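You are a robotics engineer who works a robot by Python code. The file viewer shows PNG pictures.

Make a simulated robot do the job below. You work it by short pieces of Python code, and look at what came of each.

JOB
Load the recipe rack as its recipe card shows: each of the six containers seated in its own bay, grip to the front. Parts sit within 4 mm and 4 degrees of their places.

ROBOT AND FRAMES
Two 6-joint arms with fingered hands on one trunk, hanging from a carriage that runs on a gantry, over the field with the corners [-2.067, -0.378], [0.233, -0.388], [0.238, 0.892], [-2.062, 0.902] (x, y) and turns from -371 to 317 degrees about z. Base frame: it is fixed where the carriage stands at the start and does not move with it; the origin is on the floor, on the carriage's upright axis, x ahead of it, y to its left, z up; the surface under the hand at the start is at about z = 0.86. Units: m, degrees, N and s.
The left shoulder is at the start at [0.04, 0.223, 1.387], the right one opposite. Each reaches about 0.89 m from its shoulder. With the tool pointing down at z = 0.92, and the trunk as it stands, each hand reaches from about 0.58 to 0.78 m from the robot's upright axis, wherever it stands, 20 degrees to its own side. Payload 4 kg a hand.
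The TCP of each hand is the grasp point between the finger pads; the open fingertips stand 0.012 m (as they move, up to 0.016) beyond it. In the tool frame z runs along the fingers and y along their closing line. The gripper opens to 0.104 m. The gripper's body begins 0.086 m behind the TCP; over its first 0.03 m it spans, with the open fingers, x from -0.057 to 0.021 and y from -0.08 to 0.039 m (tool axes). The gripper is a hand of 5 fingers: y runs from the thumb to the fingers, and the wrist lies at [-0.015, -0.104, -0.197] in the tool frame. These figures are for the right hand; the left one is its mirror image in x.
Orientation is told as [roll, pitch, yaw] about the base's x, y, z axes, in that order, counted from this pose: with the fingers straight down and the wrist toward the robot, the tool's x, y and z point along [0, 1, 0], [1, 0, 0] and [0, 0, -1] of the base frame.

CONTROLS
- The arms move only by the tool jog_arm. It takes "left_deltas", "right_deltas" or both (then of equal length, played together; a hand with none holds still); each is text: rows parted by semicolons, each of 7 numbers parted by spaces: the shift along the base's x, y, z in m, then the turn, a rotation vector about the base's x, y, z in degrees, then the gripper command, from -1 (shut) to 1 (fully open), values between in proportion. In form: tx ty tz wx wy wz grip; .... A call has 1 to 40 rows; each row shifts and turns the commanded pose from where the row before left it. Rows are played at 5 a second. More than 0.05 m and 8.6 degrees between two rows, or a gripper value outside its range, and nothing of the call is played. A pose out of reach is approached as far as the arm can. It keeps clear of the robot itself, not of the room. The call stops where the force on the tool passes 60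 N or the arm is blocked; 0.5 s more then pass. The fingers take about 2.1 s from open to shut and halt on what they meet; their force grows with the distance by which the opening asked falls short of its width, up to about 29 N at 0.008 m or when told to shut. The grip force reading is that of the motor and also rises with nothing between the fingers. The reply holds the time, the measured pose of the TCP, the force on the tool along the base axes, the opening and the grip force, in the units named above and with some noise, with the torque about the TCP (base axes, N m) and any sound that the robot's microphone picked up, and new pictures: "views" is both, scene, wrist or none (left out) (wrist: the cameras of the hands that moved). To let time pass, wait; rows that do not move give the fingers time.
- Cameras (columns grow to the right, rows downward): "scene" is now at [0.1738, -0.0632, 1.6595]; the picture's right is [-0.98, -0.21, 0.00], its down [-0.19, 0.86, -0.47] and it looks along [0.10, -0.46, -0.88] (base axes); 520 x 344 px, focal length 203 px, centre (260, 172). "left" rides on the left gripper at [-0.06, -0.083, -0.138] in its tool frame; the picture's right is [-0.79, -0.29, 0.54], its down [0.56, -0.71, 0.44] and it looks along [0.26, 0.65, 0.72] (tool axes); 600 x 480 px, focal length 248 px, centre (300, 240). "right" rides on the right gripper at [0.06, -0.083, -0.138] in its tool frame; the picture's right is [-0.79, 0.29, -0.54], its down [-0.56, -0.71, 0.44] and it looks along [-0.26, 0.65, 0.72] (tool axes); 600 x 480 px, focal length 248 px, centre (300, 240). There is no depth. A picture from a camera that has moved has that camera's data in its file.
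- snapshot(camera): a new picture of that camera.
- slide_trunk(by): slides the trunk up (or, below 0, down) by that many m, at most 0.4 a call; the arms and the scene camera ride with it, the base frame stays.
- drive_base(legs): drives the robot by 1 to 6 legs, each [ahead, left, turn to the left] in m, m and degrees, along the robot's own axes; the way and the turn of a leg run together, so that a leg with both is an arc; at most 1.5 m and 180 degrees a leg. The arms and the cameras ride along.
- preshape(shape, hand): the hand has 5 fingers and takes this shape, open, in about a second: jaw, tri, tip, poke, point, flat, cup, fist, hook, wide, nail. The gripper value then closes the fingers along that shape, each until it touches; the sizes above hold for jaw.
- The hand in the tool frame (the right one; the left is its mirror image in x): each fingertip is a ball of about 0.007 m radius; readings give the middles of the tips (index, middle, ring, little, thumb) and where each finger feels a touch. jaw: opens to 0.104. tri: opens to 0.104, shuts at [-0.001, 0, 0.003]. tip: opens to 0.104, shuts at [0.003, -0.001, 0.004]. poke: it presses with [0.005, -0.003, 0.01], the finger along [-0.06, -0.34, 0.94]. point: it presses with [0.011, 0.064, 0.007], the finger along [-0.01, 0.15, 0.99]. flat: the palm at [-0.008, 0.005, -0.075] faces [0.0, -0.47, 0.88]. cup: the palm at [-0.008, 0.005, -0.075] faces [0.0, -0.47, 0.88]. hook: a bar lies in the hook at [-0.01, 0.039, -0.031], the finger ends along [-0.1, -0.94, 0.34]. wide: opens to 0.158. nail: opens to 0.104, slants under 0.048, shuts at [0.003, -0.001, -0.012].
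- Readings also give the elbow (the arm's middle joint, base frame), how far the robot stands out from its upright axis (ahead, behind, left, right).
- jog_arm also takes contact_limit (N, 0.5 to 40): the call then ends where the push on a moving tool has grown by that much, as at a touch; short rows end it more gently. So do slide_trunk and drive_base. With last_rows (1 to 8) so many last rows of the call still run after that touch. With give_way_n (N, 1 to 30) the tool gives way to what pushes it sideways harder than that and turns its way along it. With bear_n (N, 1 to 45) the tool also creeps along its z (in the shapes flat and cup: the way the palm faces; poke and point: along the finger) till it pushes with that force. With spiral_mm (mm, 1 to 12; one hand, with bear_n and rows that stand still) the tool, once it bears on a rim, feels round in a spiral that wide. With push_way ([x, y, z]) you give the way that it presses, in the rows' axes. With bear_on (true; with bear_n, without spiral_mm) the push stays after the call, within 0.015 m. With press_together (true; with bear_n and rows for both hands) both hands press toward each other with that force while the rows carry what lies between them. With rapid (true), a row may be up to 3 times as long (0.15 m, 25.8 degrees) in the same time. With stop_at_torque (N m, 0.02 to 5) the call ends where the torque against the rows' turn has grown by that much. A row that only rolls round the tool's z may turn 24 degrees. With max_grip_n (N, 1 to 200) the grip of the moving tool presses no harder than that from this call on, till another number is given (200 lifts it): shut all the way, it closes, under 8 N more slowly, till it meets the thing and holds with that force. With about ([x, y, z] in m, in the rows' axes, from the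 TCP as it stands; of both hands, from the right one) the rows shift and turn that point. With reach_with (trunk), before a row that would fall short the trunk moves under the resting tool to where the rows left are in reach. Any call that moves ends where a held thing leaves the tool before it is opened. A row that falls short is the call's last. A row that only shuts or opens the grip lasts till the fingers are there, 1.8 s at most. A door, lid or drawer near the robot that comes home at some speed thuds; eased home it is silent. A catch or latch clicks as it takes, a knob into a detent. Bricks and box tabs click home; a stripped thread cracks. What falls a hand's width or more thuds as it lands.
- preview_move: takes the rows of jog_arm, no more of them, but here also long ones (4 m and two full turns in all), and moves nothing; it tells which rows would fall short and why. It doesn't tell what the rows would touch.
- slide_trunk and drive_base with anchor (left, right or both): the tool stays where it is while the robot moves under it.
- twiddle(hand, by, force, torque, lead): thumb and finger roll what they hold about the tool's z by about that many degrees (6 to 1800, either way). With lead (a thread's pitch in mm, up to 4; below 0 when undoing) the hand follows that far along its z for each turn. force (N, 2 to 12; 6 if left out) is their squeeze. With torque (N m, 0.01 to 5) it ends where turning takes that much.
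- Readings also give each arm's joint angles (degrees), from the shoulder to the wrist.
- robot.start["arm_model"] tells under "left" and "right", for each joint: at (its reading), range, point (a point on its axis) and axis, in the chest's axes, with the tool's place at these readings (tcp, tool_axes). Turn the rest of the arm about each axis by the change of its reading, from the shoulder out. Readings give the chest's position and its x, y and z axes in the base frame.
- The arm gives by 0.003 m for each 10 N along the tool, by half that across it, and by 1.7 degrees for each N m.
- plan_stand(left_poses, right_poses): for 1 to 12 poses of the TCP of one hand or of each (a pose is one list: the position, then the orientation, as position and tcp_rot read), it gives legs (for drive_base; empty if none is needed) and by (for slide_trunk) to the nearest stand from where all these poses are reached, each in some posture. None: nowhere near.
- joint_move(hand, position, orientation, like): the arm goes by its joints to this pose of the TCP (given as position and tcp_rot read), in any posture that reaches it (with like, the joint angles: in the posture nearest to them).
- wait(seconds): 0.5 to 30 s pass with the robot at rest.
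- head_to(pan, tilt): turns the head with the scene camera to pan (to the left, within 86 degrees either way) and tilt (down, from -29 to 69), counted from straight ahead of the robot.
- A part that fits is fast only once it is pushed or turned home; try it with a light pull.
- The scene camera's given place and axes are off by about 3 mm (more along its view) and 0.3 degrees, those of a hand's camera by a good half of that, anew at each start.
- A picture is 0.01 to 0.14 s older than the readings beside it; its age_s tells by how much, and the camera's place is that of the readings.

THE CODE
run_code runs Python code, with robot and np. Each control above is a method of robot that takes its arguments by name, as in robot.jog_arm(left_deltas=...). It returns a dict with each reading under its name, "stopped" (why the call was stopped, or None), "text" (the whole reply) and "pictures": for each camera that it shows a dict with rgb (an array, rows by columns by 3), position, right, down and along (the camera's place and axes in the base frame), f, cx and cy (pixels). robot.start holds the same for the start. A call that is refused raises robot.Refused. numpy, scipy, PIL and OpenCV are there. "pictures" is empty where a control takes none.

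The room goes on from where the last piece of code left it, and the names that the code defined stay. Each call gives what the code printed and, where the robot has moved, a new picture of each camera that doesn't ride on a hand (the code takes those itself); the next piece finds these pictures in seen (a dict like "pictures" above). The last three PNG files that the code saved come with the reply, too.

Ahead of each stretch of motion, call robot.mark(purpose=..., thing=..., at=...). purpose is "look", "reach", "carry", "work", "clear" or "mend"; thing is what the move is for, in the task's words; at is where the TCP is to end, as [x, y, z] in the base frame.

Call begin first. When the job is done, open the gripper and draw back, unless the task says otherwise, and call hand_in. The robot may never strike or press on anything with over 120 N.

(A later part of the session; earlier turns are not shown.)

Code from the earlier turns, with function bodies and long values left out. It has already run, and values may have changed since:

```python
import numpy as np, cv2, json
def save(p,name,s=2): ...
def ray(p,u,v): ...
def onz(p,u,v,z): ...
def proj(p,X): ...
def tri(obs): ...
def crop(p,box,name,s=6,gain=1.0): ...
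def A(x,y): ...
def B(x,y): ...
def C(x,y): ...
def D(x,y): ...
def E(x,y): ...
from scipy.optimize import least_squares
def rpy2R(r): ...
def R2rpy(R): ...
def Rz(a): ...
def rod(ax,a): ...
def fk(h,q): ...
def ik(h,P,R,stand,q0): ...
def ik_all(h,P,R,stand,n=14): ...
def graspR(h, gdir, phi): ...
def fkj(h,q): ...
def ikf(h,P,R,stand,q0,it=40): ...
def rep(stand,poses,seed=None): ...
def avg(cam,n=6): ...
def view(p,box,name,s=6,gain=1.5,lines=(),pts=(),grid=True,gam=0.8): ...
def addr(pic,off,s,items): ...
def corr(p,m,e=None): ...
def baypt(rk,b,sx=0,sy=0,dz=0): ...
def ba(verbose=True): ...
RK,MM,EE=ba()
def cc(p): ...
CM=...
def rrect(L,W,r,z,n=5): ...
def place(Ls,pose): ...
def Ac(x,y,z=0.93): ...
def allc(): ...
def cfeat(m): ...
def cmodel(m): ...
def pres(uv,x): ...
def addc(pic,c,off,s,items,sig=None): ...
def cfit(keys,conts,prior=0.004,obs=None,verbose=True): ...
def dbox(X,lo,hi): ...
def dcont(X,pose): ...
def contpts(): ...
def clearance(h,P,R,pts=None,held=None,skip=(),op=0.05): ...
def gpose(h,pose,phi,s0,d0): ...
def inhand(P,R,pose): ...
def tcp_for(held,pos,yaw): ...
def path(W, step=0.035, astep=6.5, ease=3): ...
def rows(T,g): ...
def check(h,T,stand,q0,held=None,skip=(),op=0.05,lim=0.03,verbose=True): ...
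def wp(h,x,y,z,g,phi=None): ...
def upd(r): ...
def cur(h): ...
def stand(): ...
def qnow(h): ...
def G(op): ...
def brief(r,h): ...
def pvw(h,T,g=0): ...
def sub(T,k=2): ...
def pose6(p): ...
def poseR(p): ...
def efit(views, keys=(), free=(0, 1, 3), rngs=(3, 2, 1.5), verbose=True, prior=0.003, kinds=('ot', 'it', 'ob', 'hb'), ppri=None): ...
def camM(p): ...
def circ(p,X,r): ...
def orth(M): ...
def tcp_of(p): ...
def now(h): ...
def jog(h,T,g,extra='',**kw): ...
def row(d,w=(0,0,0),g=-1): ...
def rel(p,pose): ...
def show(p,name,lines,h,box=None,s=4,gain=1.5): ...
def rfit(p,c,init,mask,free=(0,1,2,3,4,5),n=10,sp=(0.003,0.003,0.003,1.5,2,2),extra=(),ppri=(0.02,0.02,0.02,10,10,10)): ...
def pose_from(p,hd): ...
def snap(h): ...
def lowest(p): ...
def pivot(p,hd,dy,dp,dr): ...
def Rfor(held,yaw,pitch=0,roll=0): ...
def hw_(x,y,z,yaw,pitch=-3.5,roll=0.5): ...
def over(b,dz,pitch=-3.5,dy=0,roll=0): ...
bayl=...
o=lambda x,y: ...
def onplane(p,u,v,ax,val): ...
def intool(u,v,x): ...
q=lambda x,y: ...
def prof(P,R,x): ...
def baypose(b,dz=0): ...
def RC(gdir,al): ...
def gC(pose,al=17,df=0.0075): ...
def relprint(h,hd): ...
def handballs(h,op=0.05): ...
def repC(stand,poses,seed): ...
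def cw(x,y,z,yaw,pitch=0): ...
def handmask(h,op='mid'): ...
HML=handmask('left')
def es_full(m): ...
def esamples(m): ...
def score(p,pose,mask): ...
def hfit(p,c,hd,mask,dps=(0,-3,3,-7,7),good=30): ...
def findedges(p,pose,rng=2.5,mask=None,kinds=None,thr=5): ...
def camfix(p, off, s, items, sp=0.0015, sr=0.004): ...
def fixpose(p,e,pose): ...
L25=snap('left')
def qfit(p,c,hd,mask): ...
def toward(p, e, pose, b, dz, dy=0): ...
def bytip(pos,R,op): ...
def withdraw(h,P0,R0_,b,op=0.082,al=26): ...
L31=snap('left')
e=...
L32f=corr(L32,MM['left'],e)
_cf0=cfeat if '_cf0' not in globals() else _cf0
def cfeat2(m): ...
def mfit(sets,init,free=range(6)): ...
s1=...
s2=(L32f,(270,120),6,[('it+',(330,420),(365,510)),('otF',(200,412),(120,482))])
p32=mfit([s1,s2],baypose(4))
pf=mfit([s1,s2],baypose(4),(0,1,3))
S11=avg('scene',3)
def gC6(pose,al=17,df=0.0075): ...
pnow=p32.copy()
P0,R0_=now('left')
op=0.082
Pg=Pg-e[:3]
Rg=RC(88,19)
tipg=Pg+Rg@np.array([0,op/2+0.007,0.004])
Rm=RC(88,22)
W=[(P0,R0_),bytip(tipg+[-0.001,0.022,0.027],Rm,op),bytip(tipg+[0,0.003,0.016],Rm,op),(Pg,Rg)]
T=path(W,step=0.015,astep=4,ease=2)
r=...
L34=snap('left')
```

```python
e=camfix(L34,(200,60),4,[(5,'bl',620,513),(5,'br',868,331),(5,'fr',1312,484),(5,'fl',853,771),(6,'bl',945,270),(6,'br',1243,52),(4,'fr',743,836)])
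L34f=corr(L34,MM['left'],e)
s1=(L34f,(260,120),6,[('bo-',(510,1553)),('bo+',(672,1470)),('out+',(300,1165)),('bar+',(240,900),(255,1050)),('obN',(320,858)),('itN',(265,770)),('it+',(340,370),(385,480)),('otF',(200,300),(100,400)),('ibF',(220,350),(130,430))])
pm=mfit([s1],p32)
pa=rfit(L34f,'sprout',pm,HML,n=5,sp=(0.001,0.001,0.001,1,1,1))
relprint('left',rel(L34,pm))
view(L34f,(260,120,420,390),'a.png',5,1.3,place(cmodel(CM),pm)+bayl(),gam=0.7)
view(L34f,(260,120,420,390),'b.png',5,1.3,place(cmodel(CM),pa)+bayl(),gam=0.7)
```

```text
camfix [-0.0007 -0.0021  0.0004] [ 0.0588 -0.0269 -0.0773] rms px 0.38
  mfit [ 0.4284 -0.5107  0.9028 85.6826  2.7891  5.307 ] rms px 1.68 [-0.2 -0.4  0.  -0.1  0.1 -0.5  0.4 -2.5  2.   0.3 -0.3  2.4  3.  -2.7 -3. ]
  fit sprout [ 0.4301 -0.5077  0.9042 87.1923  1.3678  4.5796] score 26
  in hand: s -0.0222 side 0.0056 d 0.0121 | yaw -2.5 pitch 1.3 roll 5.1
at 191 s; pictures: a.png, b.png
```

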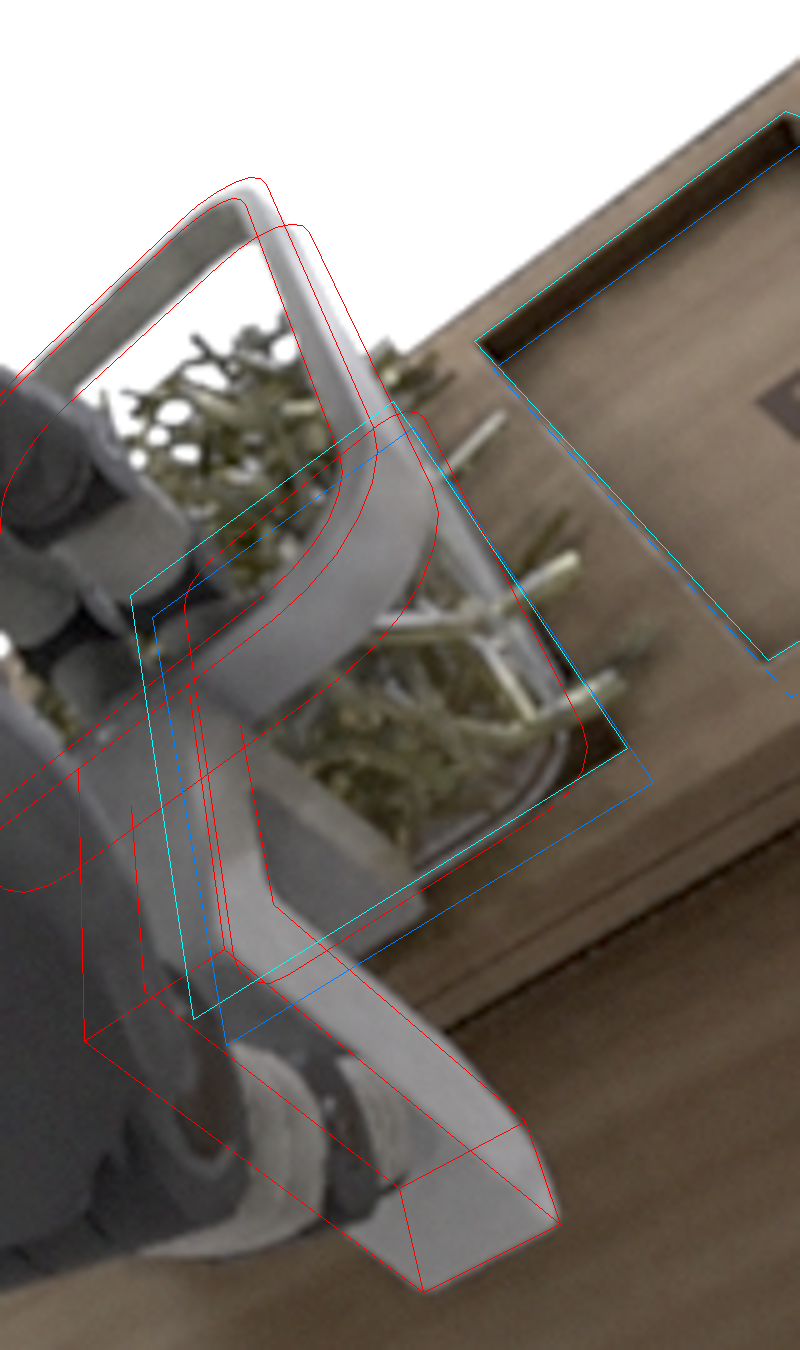

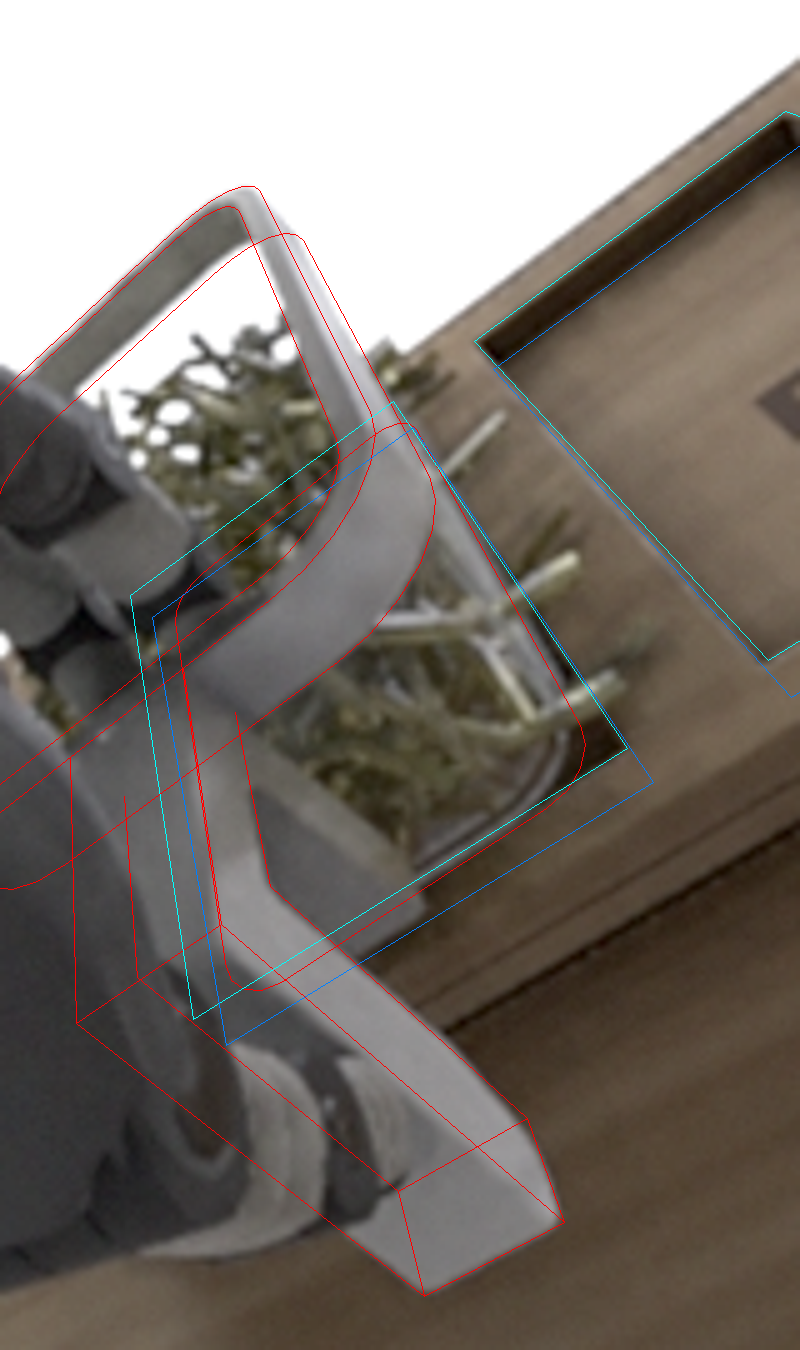

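```python
def goal(p,e,pose_fixed,target):
    P,R=tcp_of(p); dR=poseR(target)@poseR(pose_fixed).T; Pf=P+e[:3]
    return (np.array(target[:3])+dR@(Pf-np.array(pose_fixed[:3]))-e[:3],dR@R)
A_=tcp_of(L34)
W=[A_,goal(L34,e,pa,[0.4325,-0.5069,0.907,90.6,0.7,3.0]),goal(L34,e,pa,[0.4322,-0.5069,0.904,90.6,0,0.8]),goal(L34,e,pa,[0.4317,-0.5069,0.9012,90.4,0,-0.3])]
T=path(W,step=0.004,astep=1.6,ease=1); check('left',T,stand(),qnow('left'),skip=('sprout',),op=0.058,lim=0.02)
r=jog('left',T,-1,extra=';'+row([0,0,0])+';'+row([0,0,0]),contact_limit=8)
L35=snap('left'); p35,sc=qfit(L35,'sprout',(rel(L34,pa)[0]-tcp_of(L34)[1].T@e[:3],rel(L34,pa)[1]),HML)
view(cc(L35),(200,60,560,420),'a.png',4,1.5,place(cmodel(CM),p35)+bayl(),gam=0.7)
```

```text
n 6 margin 60 err 0.0000 qmin [ 14.  37.   0.  73.  40. -39. -20.] qmax [ 15.  41.   0.  77.  56. -38. -10.] maxstep 4.0 
    {('hand', 'postL'): (0.008, 0), ('hand', 'upboard'): (0.02, 4)}
stopped None | t 196.8 {'position': [0.4278, -0.4048, 0.963], 'tcp_rot': [4.7, -17.9, -90.2], 'contact_force': [1.6, -0.3, 3.4], 'mean force': [1.78, 0.23, 3.5], 'wrist_torque': [0.0, 0.1, -0.17], 'opening': 0.0476, 'grip_force': 23.9, 'shape': 'jaw', 'fingertips': [[-0.0091, 0.0332, 0.0044], [0.0102, 0.0353, 0.0038], [0.0281, 0.0382, -0.0007], [0.0504, 0.0378, -0.011], [0.003, -0.035, 0.0033]], 'touch': [[-0.0084, 0.0287, 0.0032], [0.0106, 0.0313, 0.0028], [0.0292, 0.0334, 0.0007], None, [0.0032, -0.0312, 0.0054]], 'joint angles': [13.8, 37.7, 0.0, 76.8, 40.5, -38.4, -10.4], "joints allow a turn about the tool's z of": [60.0, -140.0]}
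["left joints allow a turn about the tool's z of: [60.0, -140.0]"]
  at [ 0.4284 -0.4044  0.9624] [  4.8024 -17.8887 -90.2217] off [ 0.0008 -0.0018  0.0031] [-0.7647  0.0656 -0.2331]
  fit [ 0.4269 -0.5089  0.9075 88.1934  2.7621  4.167 ] score 23
  in hand: s -0.0261 side 0.0062 d 0.0151 | yaw -2.8 pitch 2.1 roll 8.8
at 198 s; pictures: scene, a.png
```

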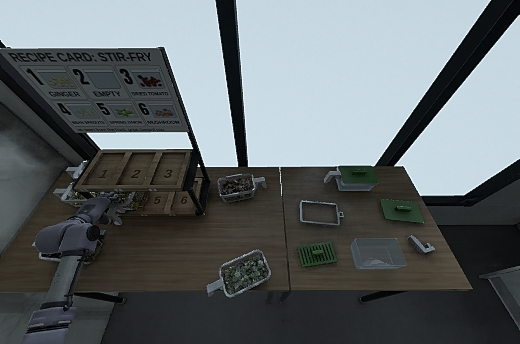

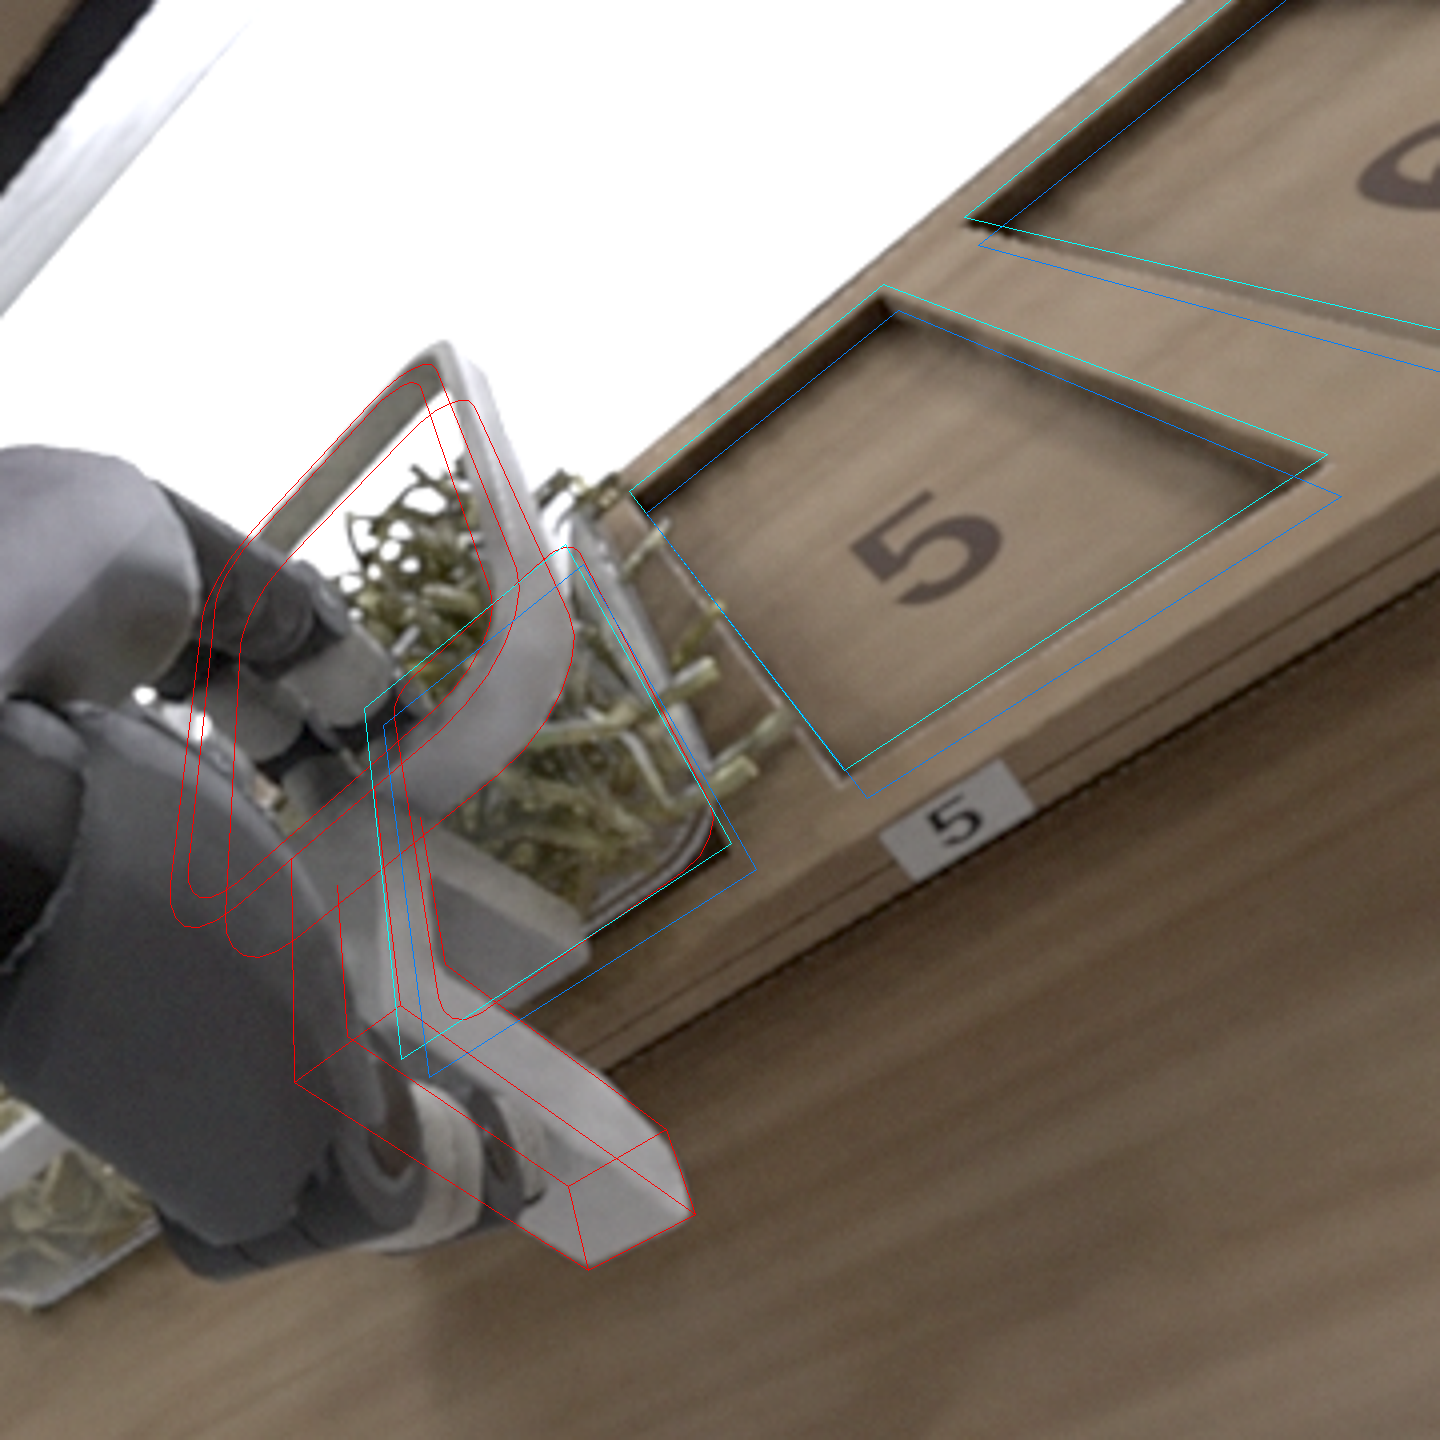

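```python
e31=camfix(L31,(200,60),4,[(5,'bl',663,400),(5,'br',953,163),(5,'fr',1440,415),(5,'fl',868,750),(6,'bl',1052,77),(4,'fr',748,815)])
L31f=corr(L31,MM['left'],e31)
for a,b in [((630,633),(668,495)),((688,775),(712,662)),((770,843),(780,697)),((560,600),(625,430))]:
    print(tri([(L32f,270+a[0]/7,120+a[1]/7),(L31f,200+b[0]/4,60+b[1]/4)]))
L36=avg('left',3); S12=avg('scene',3)
view(cc(L36),(290,130,430,330),'a.png',8,1.5,gam=0.7)
view(cc(L25),(290,130,430,330),'b.png',8,1.7,gam=0.7)
view(cc(S12),(80,175,170,245),'c.png',12,1.6,bayl((4,5)))
```

```text
camfix [-0.0007 -0.0018 -0.0004] [-0.0473 -0.0708 -0.0421] rms px 0.37
(array([ 0.3682, -0.5143,  0.9279]), [0.0004, 0.0004])
(array([ 0.375, -0.449,  0.936]), [0.0017, 0.0017])
(array([ 0.3711, -0.4548,  0.911 ]), [0.0009, 0.0009])
(array([ 0.3752, -0.599 ,  0.8998]), [0.0012, 0.0012])
at 205 s; pictures: a.png, b.png, c.png
```

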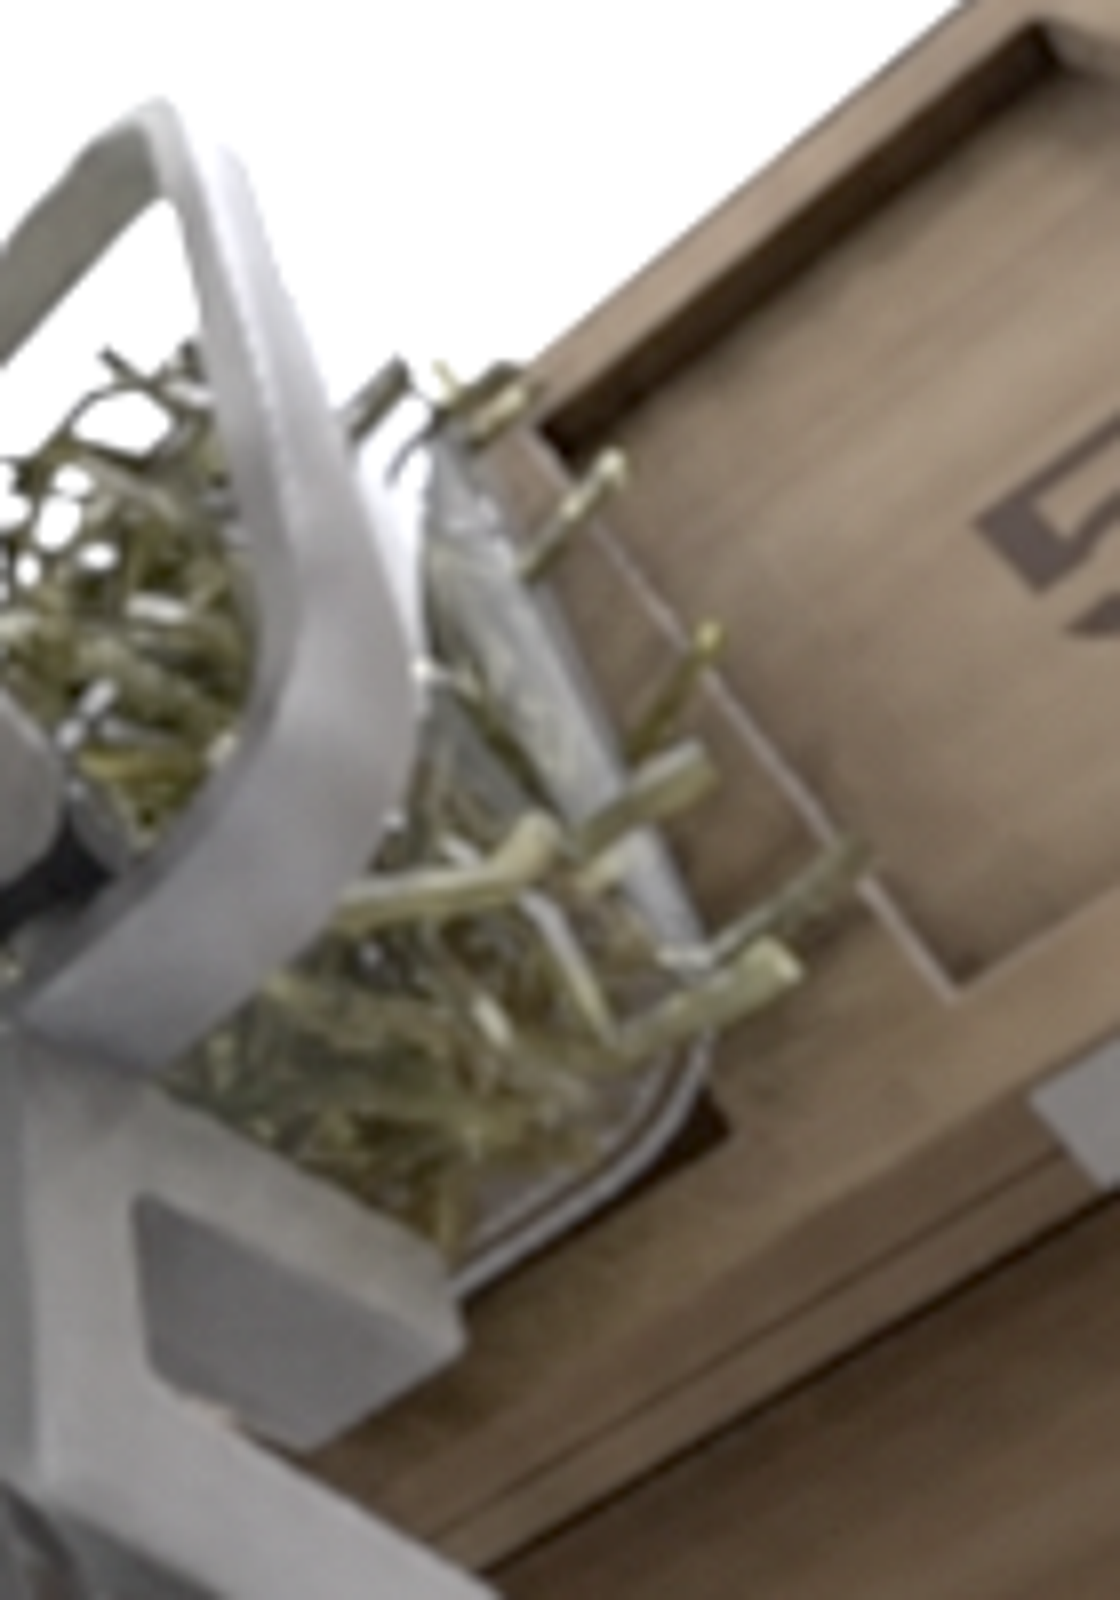

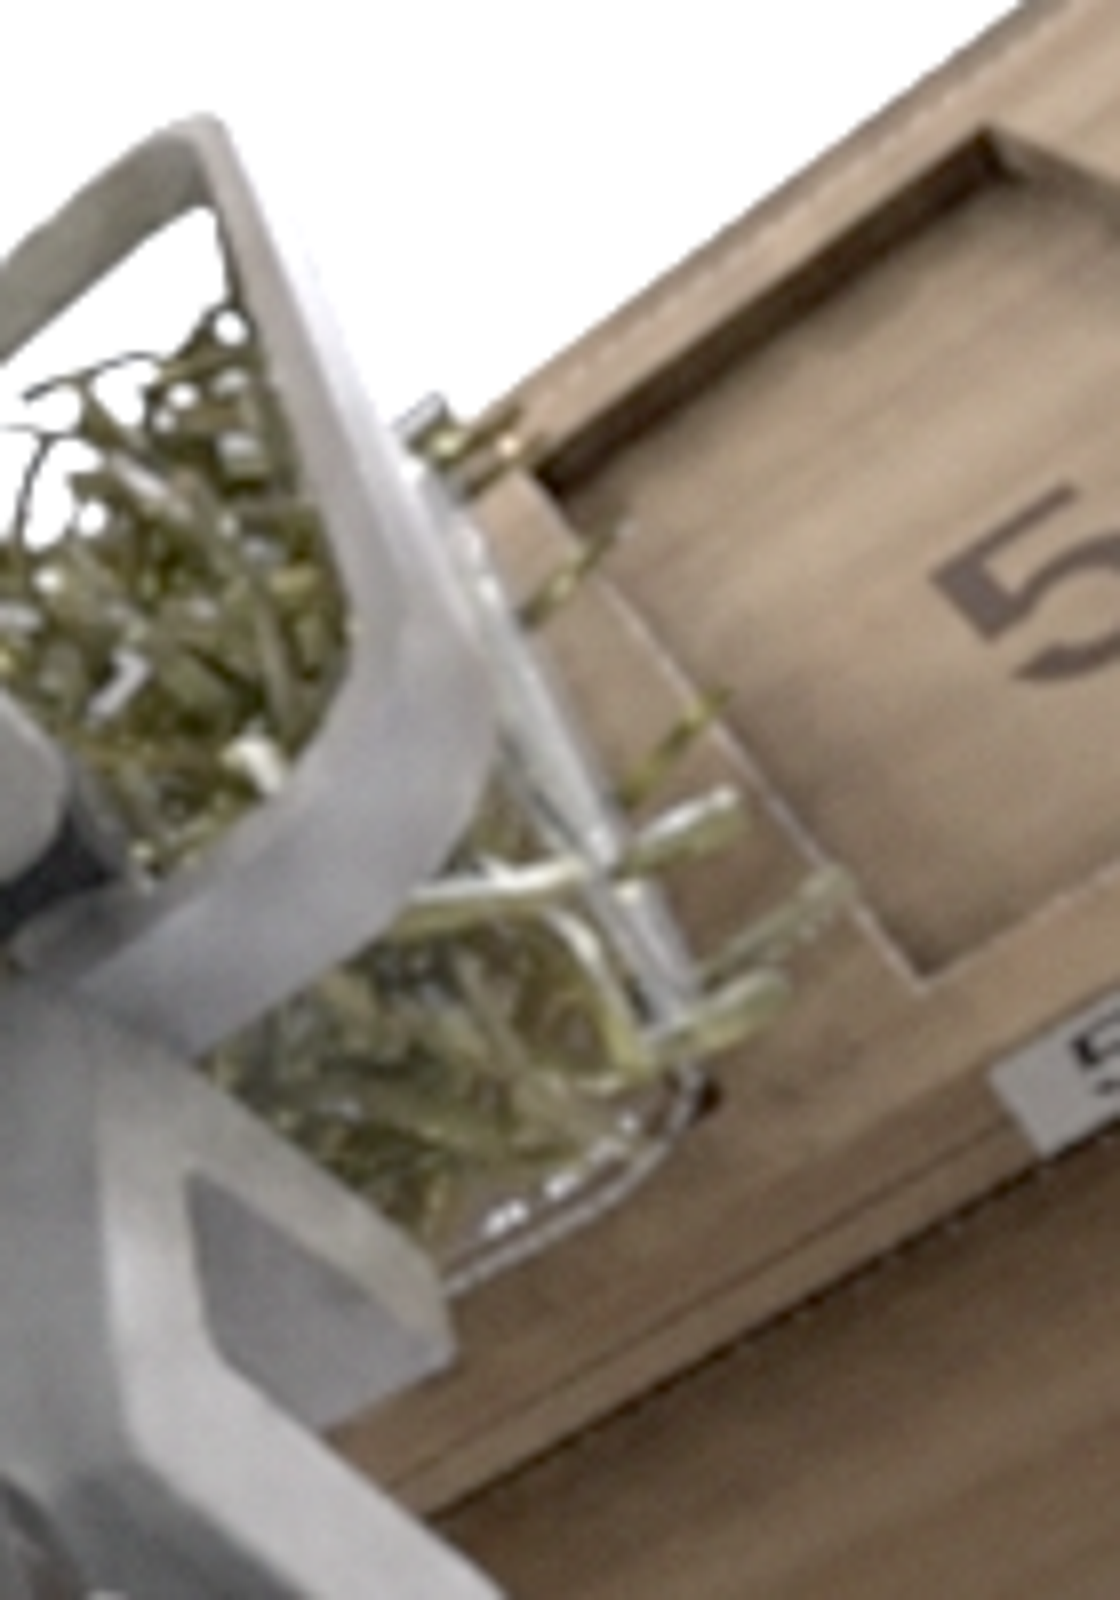

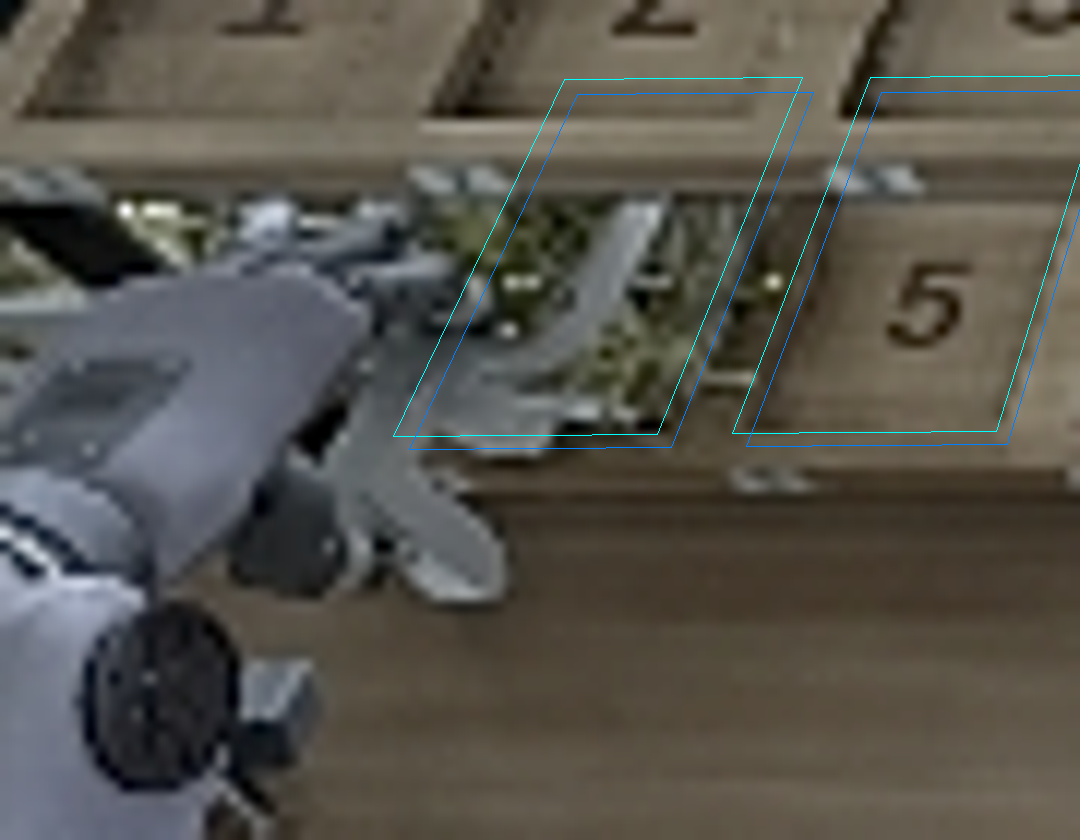

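```python
L37=snap('left')
e=camfix(L35,(200,60),4,[(5,'bl',631,497),(5,'br',884,292),(5,'fr',1333,464),(5,'fl',843,785),(6,'bl',964,222),(4,'fr',731,850)])
L36f=corr(L36,MM['left'],e); L37f=corr(L37,MM['left'],e)
s1=(L36f,(290,130),8,[('otF',(60,175)),('ibF',(60,305)),('it+',(200,330),(245,520)),('ob+',(262,215),(332,400)),('obN',(190,1050)),('itN',(80,925))])
s2=(corr(L35,MM['left'],e),(200,60),4,[('bo-',(588,1267)),('bo+',(693,1213))])
pm=mfit([s1,s2],[0.425,-0.508,0.908,86,2,7])
pa=rfit(L37f,'sprout',pm,HML,n=8,sp=(0.001,0.001,0.001,1,1,1.5))
view(L37f,(260,120,420,390),'a.png',5,1.3,place(cmodel(CM),pm)+bayl(),gam=0.7)
view(L37f,(260,120,420,390),'b.png',5,1.3,place(cmodel(CM),pa)+bayl(),gam=0.7)
view(cc(S12),(80,175,170,245),'c.png',12,1.6,place(cmodel(CM),pa))
for p_ in (pm,pa): print((np.array([[x,y,0] for x in(0.06,-0.06) for y in (0.04,-0.04)])@poseR(p_).T+p_[:3]))
```

```text
camfix [-0.0009 -0.0017 -0.0001] [-0.1157  0.0646 -0.0055] rms px 0.52
  mfit [ 0.4196 -0.5123  0.9096 85.0233  4.6521  3.3462] rms px 0.78 [ 1.3 -1.5 -0.6  0.5 -0.1  0.1 -0.8  0.7 -0.4 -0.9  0.3  0.7]
  fit sprout [ 0.4137 -0.5106  0.9087 84.2696  4.0037  8.0234] score 30
[[ 0.385  -0.4491  0.907 ]
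 [ 0.4645 -0.4564  0.9024]
 [ 0.3746 -0.5683  0.9167]
 [ 0.4542 -0.5756  0.9121]]
[[ 0.3803 -0.4467  0.9101]
 [ 0.459  -0.4554  0.899 ]
 [ 0.3683 -0.5658  0.9185]
 [ 0.4471 -0.5745  0.9074]]
at 210 s; pictures: a.png, b.png, c.png
```

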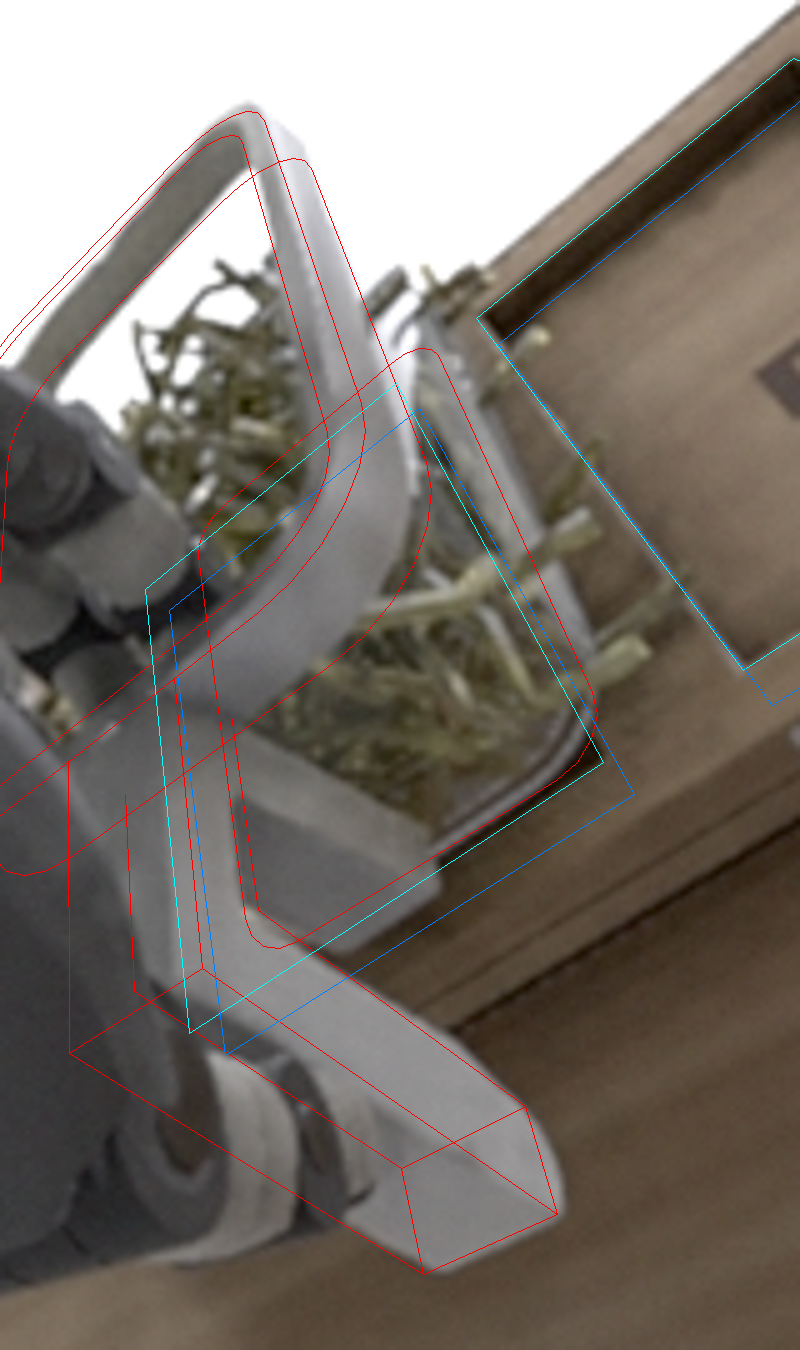

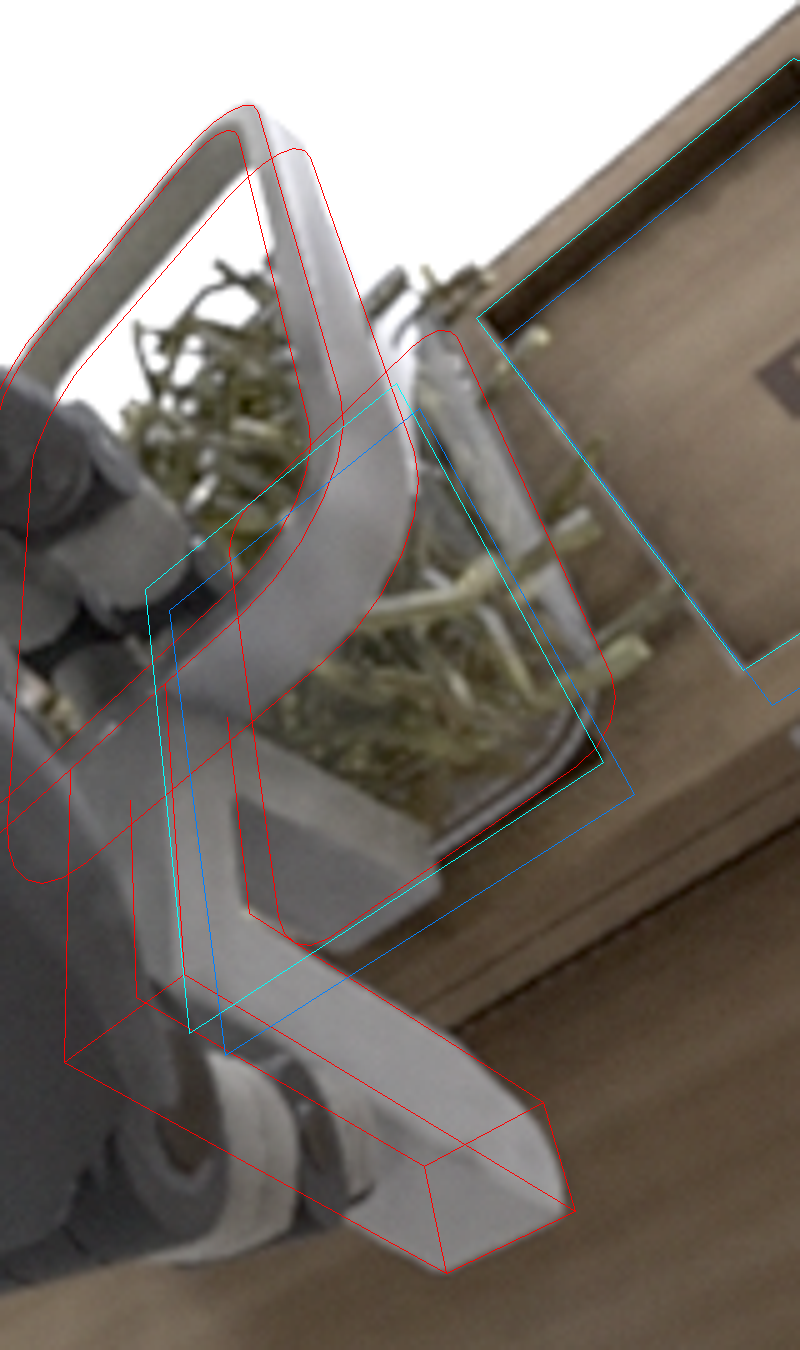

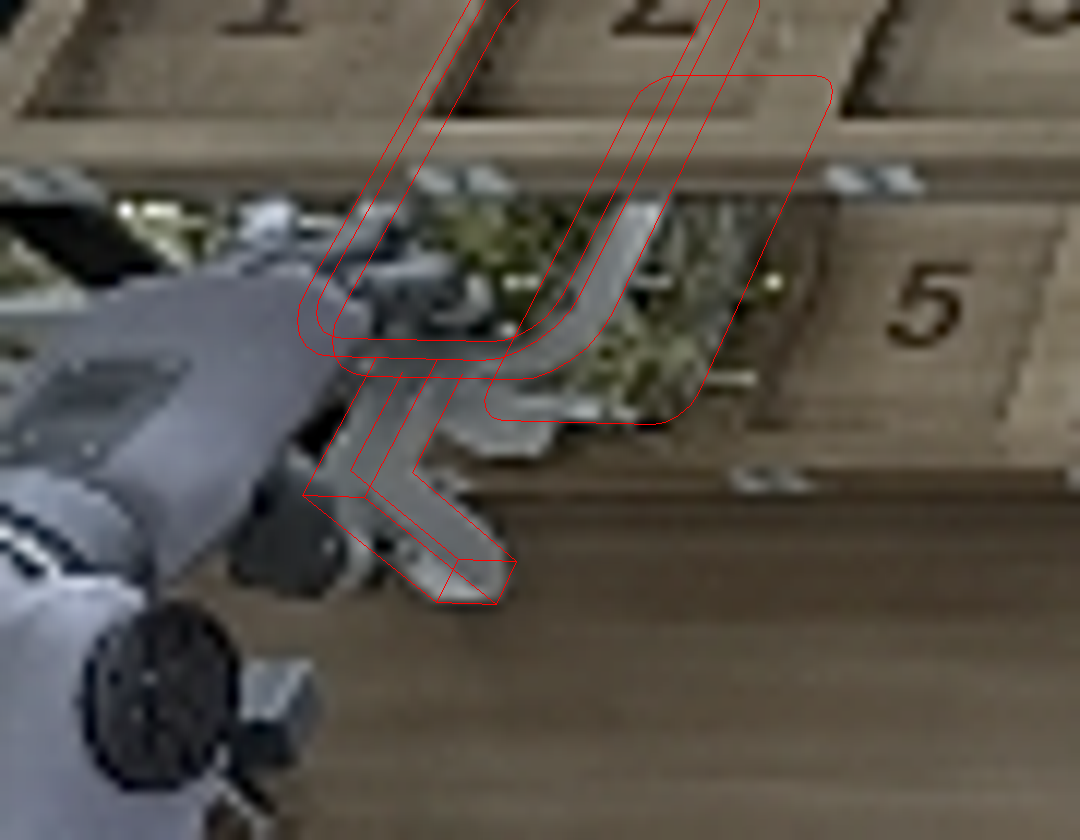

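```python
L38=snap('left'); L38f=corr(L38,MM['left'],e)
pa=rfit(L38f,'sprout',pa,HML,n=4,sp=(0.001,0.001,0.001,1,1,1.5)); relprint('left',rel(L38,np.r_[pa[:3]-e[:3],pa[3:]]))
A_=tcp_of(L38)
W=[A_,goal(L38,e,pa,[0.426,-0.5075,0.9095,89.5,1.0,6.0]),goal(L38,e,pa,[0.4335,-0.5068,0.9055,91.5,-0.5,2.5]),goal(L38,e,pa,[0.4325,-0.5068,0.9012,91.5,-1.0,-1.0])]
T=path(W,step=0.006,astep=2.4,ease=1); check('left',T,stand(),qnow('left'),skip=('sprout',),op=0.058,lim=0.02); pvw('left',T,-1); print(T[-1][0],R2rpy(T[-1][1]))
view(L38f,(260,120,420,390),'b.png',5,1.3,place(cmodel(CM),pa)+bayl(),gam=0.7)
```

```text
fit sprout [ 0.4132 -0.5102  0.909  83.9608  4.03    8.0463] score 29
  in hand: s -0.0261 side 0.0061 d 0.0156 | yaw -6.8 pitch 4.1 roll 12.7
n 8 margin 53 err 0.0001 qmin [ 14.  30.   0.  77.  14. -45. -10.] qmax [ 16.  38.   0.  78.  40. -39.   2.] maxstep 4.0 
    {('hand', 'postL'): (0.018, 3), ('hand', 'upboard'): (0.012, 6)}
  PV: every row is in reach
[ 0.4237 -0.4045  0.9616] [ 14.602  -13.1149 -85.1639]
at 216 s; pictures: scene, b.png
```

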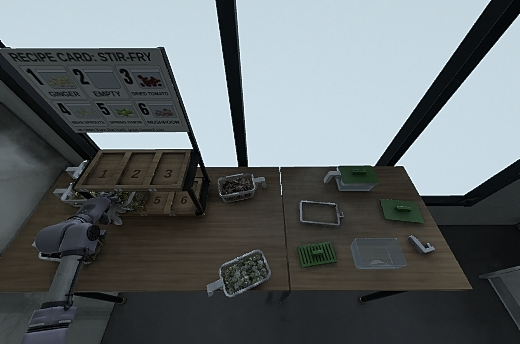

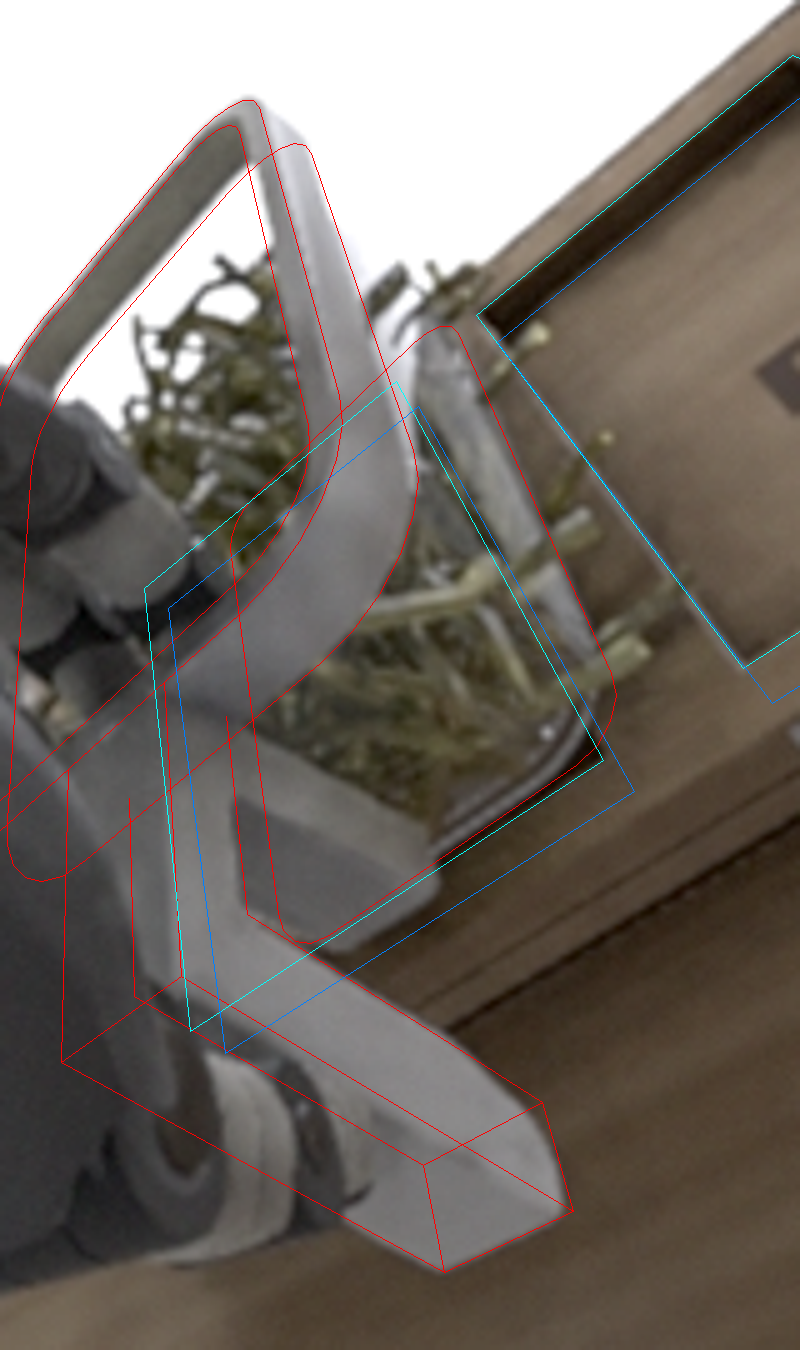

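```python
T=path(W[:3],step=0.006,astep=2.4,ease=1)
r=jog('left',T,-1,extra=';'+row([0,0,0])+';'+row([0,0,0]),contact_limit=8,max_grip_n=200)
L39=snap('left'); hd=rel(L38,np.r_[pa[:3]-e[:3],pa[3:]])
p39=rfit(cc(L39),'sprout',pose_from(L39,hd),HML,n=6,sp=(0.001,0.001,0.001,1.5,1,2)); relprint('left',rel(L39,p39))
view(cc(L39),(200,60,560,420),'a.png',4,1.4,place(cmodel(CM),p39)+bayl(),gam=0.7)
```

```text
stopped None | t 221.8 {'position': [0.4278, -0.4043, 0.9642], 'tcp_rot': [11.2, -13.3, -84.5], 'contact_force': [0.3, -0.2, 0.3], 'mean force': [-0.08, 0.58, -0.83], 'wrist_torque': [0.18, 0.1, -0.2], 'opening': 0.0447, 'grip_force': 29.3, 'shape': 'jaw', 'fingertips': [[-0.0079, 0.0317, 0.003], [0.0102, 0.0353, 0.0038], [0.0291, 0.0392, -0.0003], [0.0504, 0.0378, -0.011], [0.0075, -0.0342, 0.0021]], 'touch': [[-0.0074, 0.0278, 0.0039], [0.0109, 0.0312, 0.0037], [0.029, 0.0346, 0.0012], None, [0.0059, -0.0299, 0.0044]], 'joint angles': [15.9, 32.4, 0.0, 77.5, 19.1, -44.9, 1.4], "joints allow a turn about the tool's z of": [80.0, -120.0]}
["left joints allow a turn about the tool's z of: [80.0, -120.0]"]
  at [ 0.4266 -0.4037  0.964 ] [ 11.2147 -13.3534 -84.5099] off [-0.0017  0.0002 -0.0013] [ 0.0521 -0.2238 -0.1679]
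  fit sprout [ 0.4257 -0.5049  0.9051 88.6809  0.1508  5.326 ] score 32
  in hand: s -0.0269 side 0.0068 d 0.0156 | yaw -9.3 pitch 5.3 roll 15.6
at 223 s; pictures: scene, a.png
```

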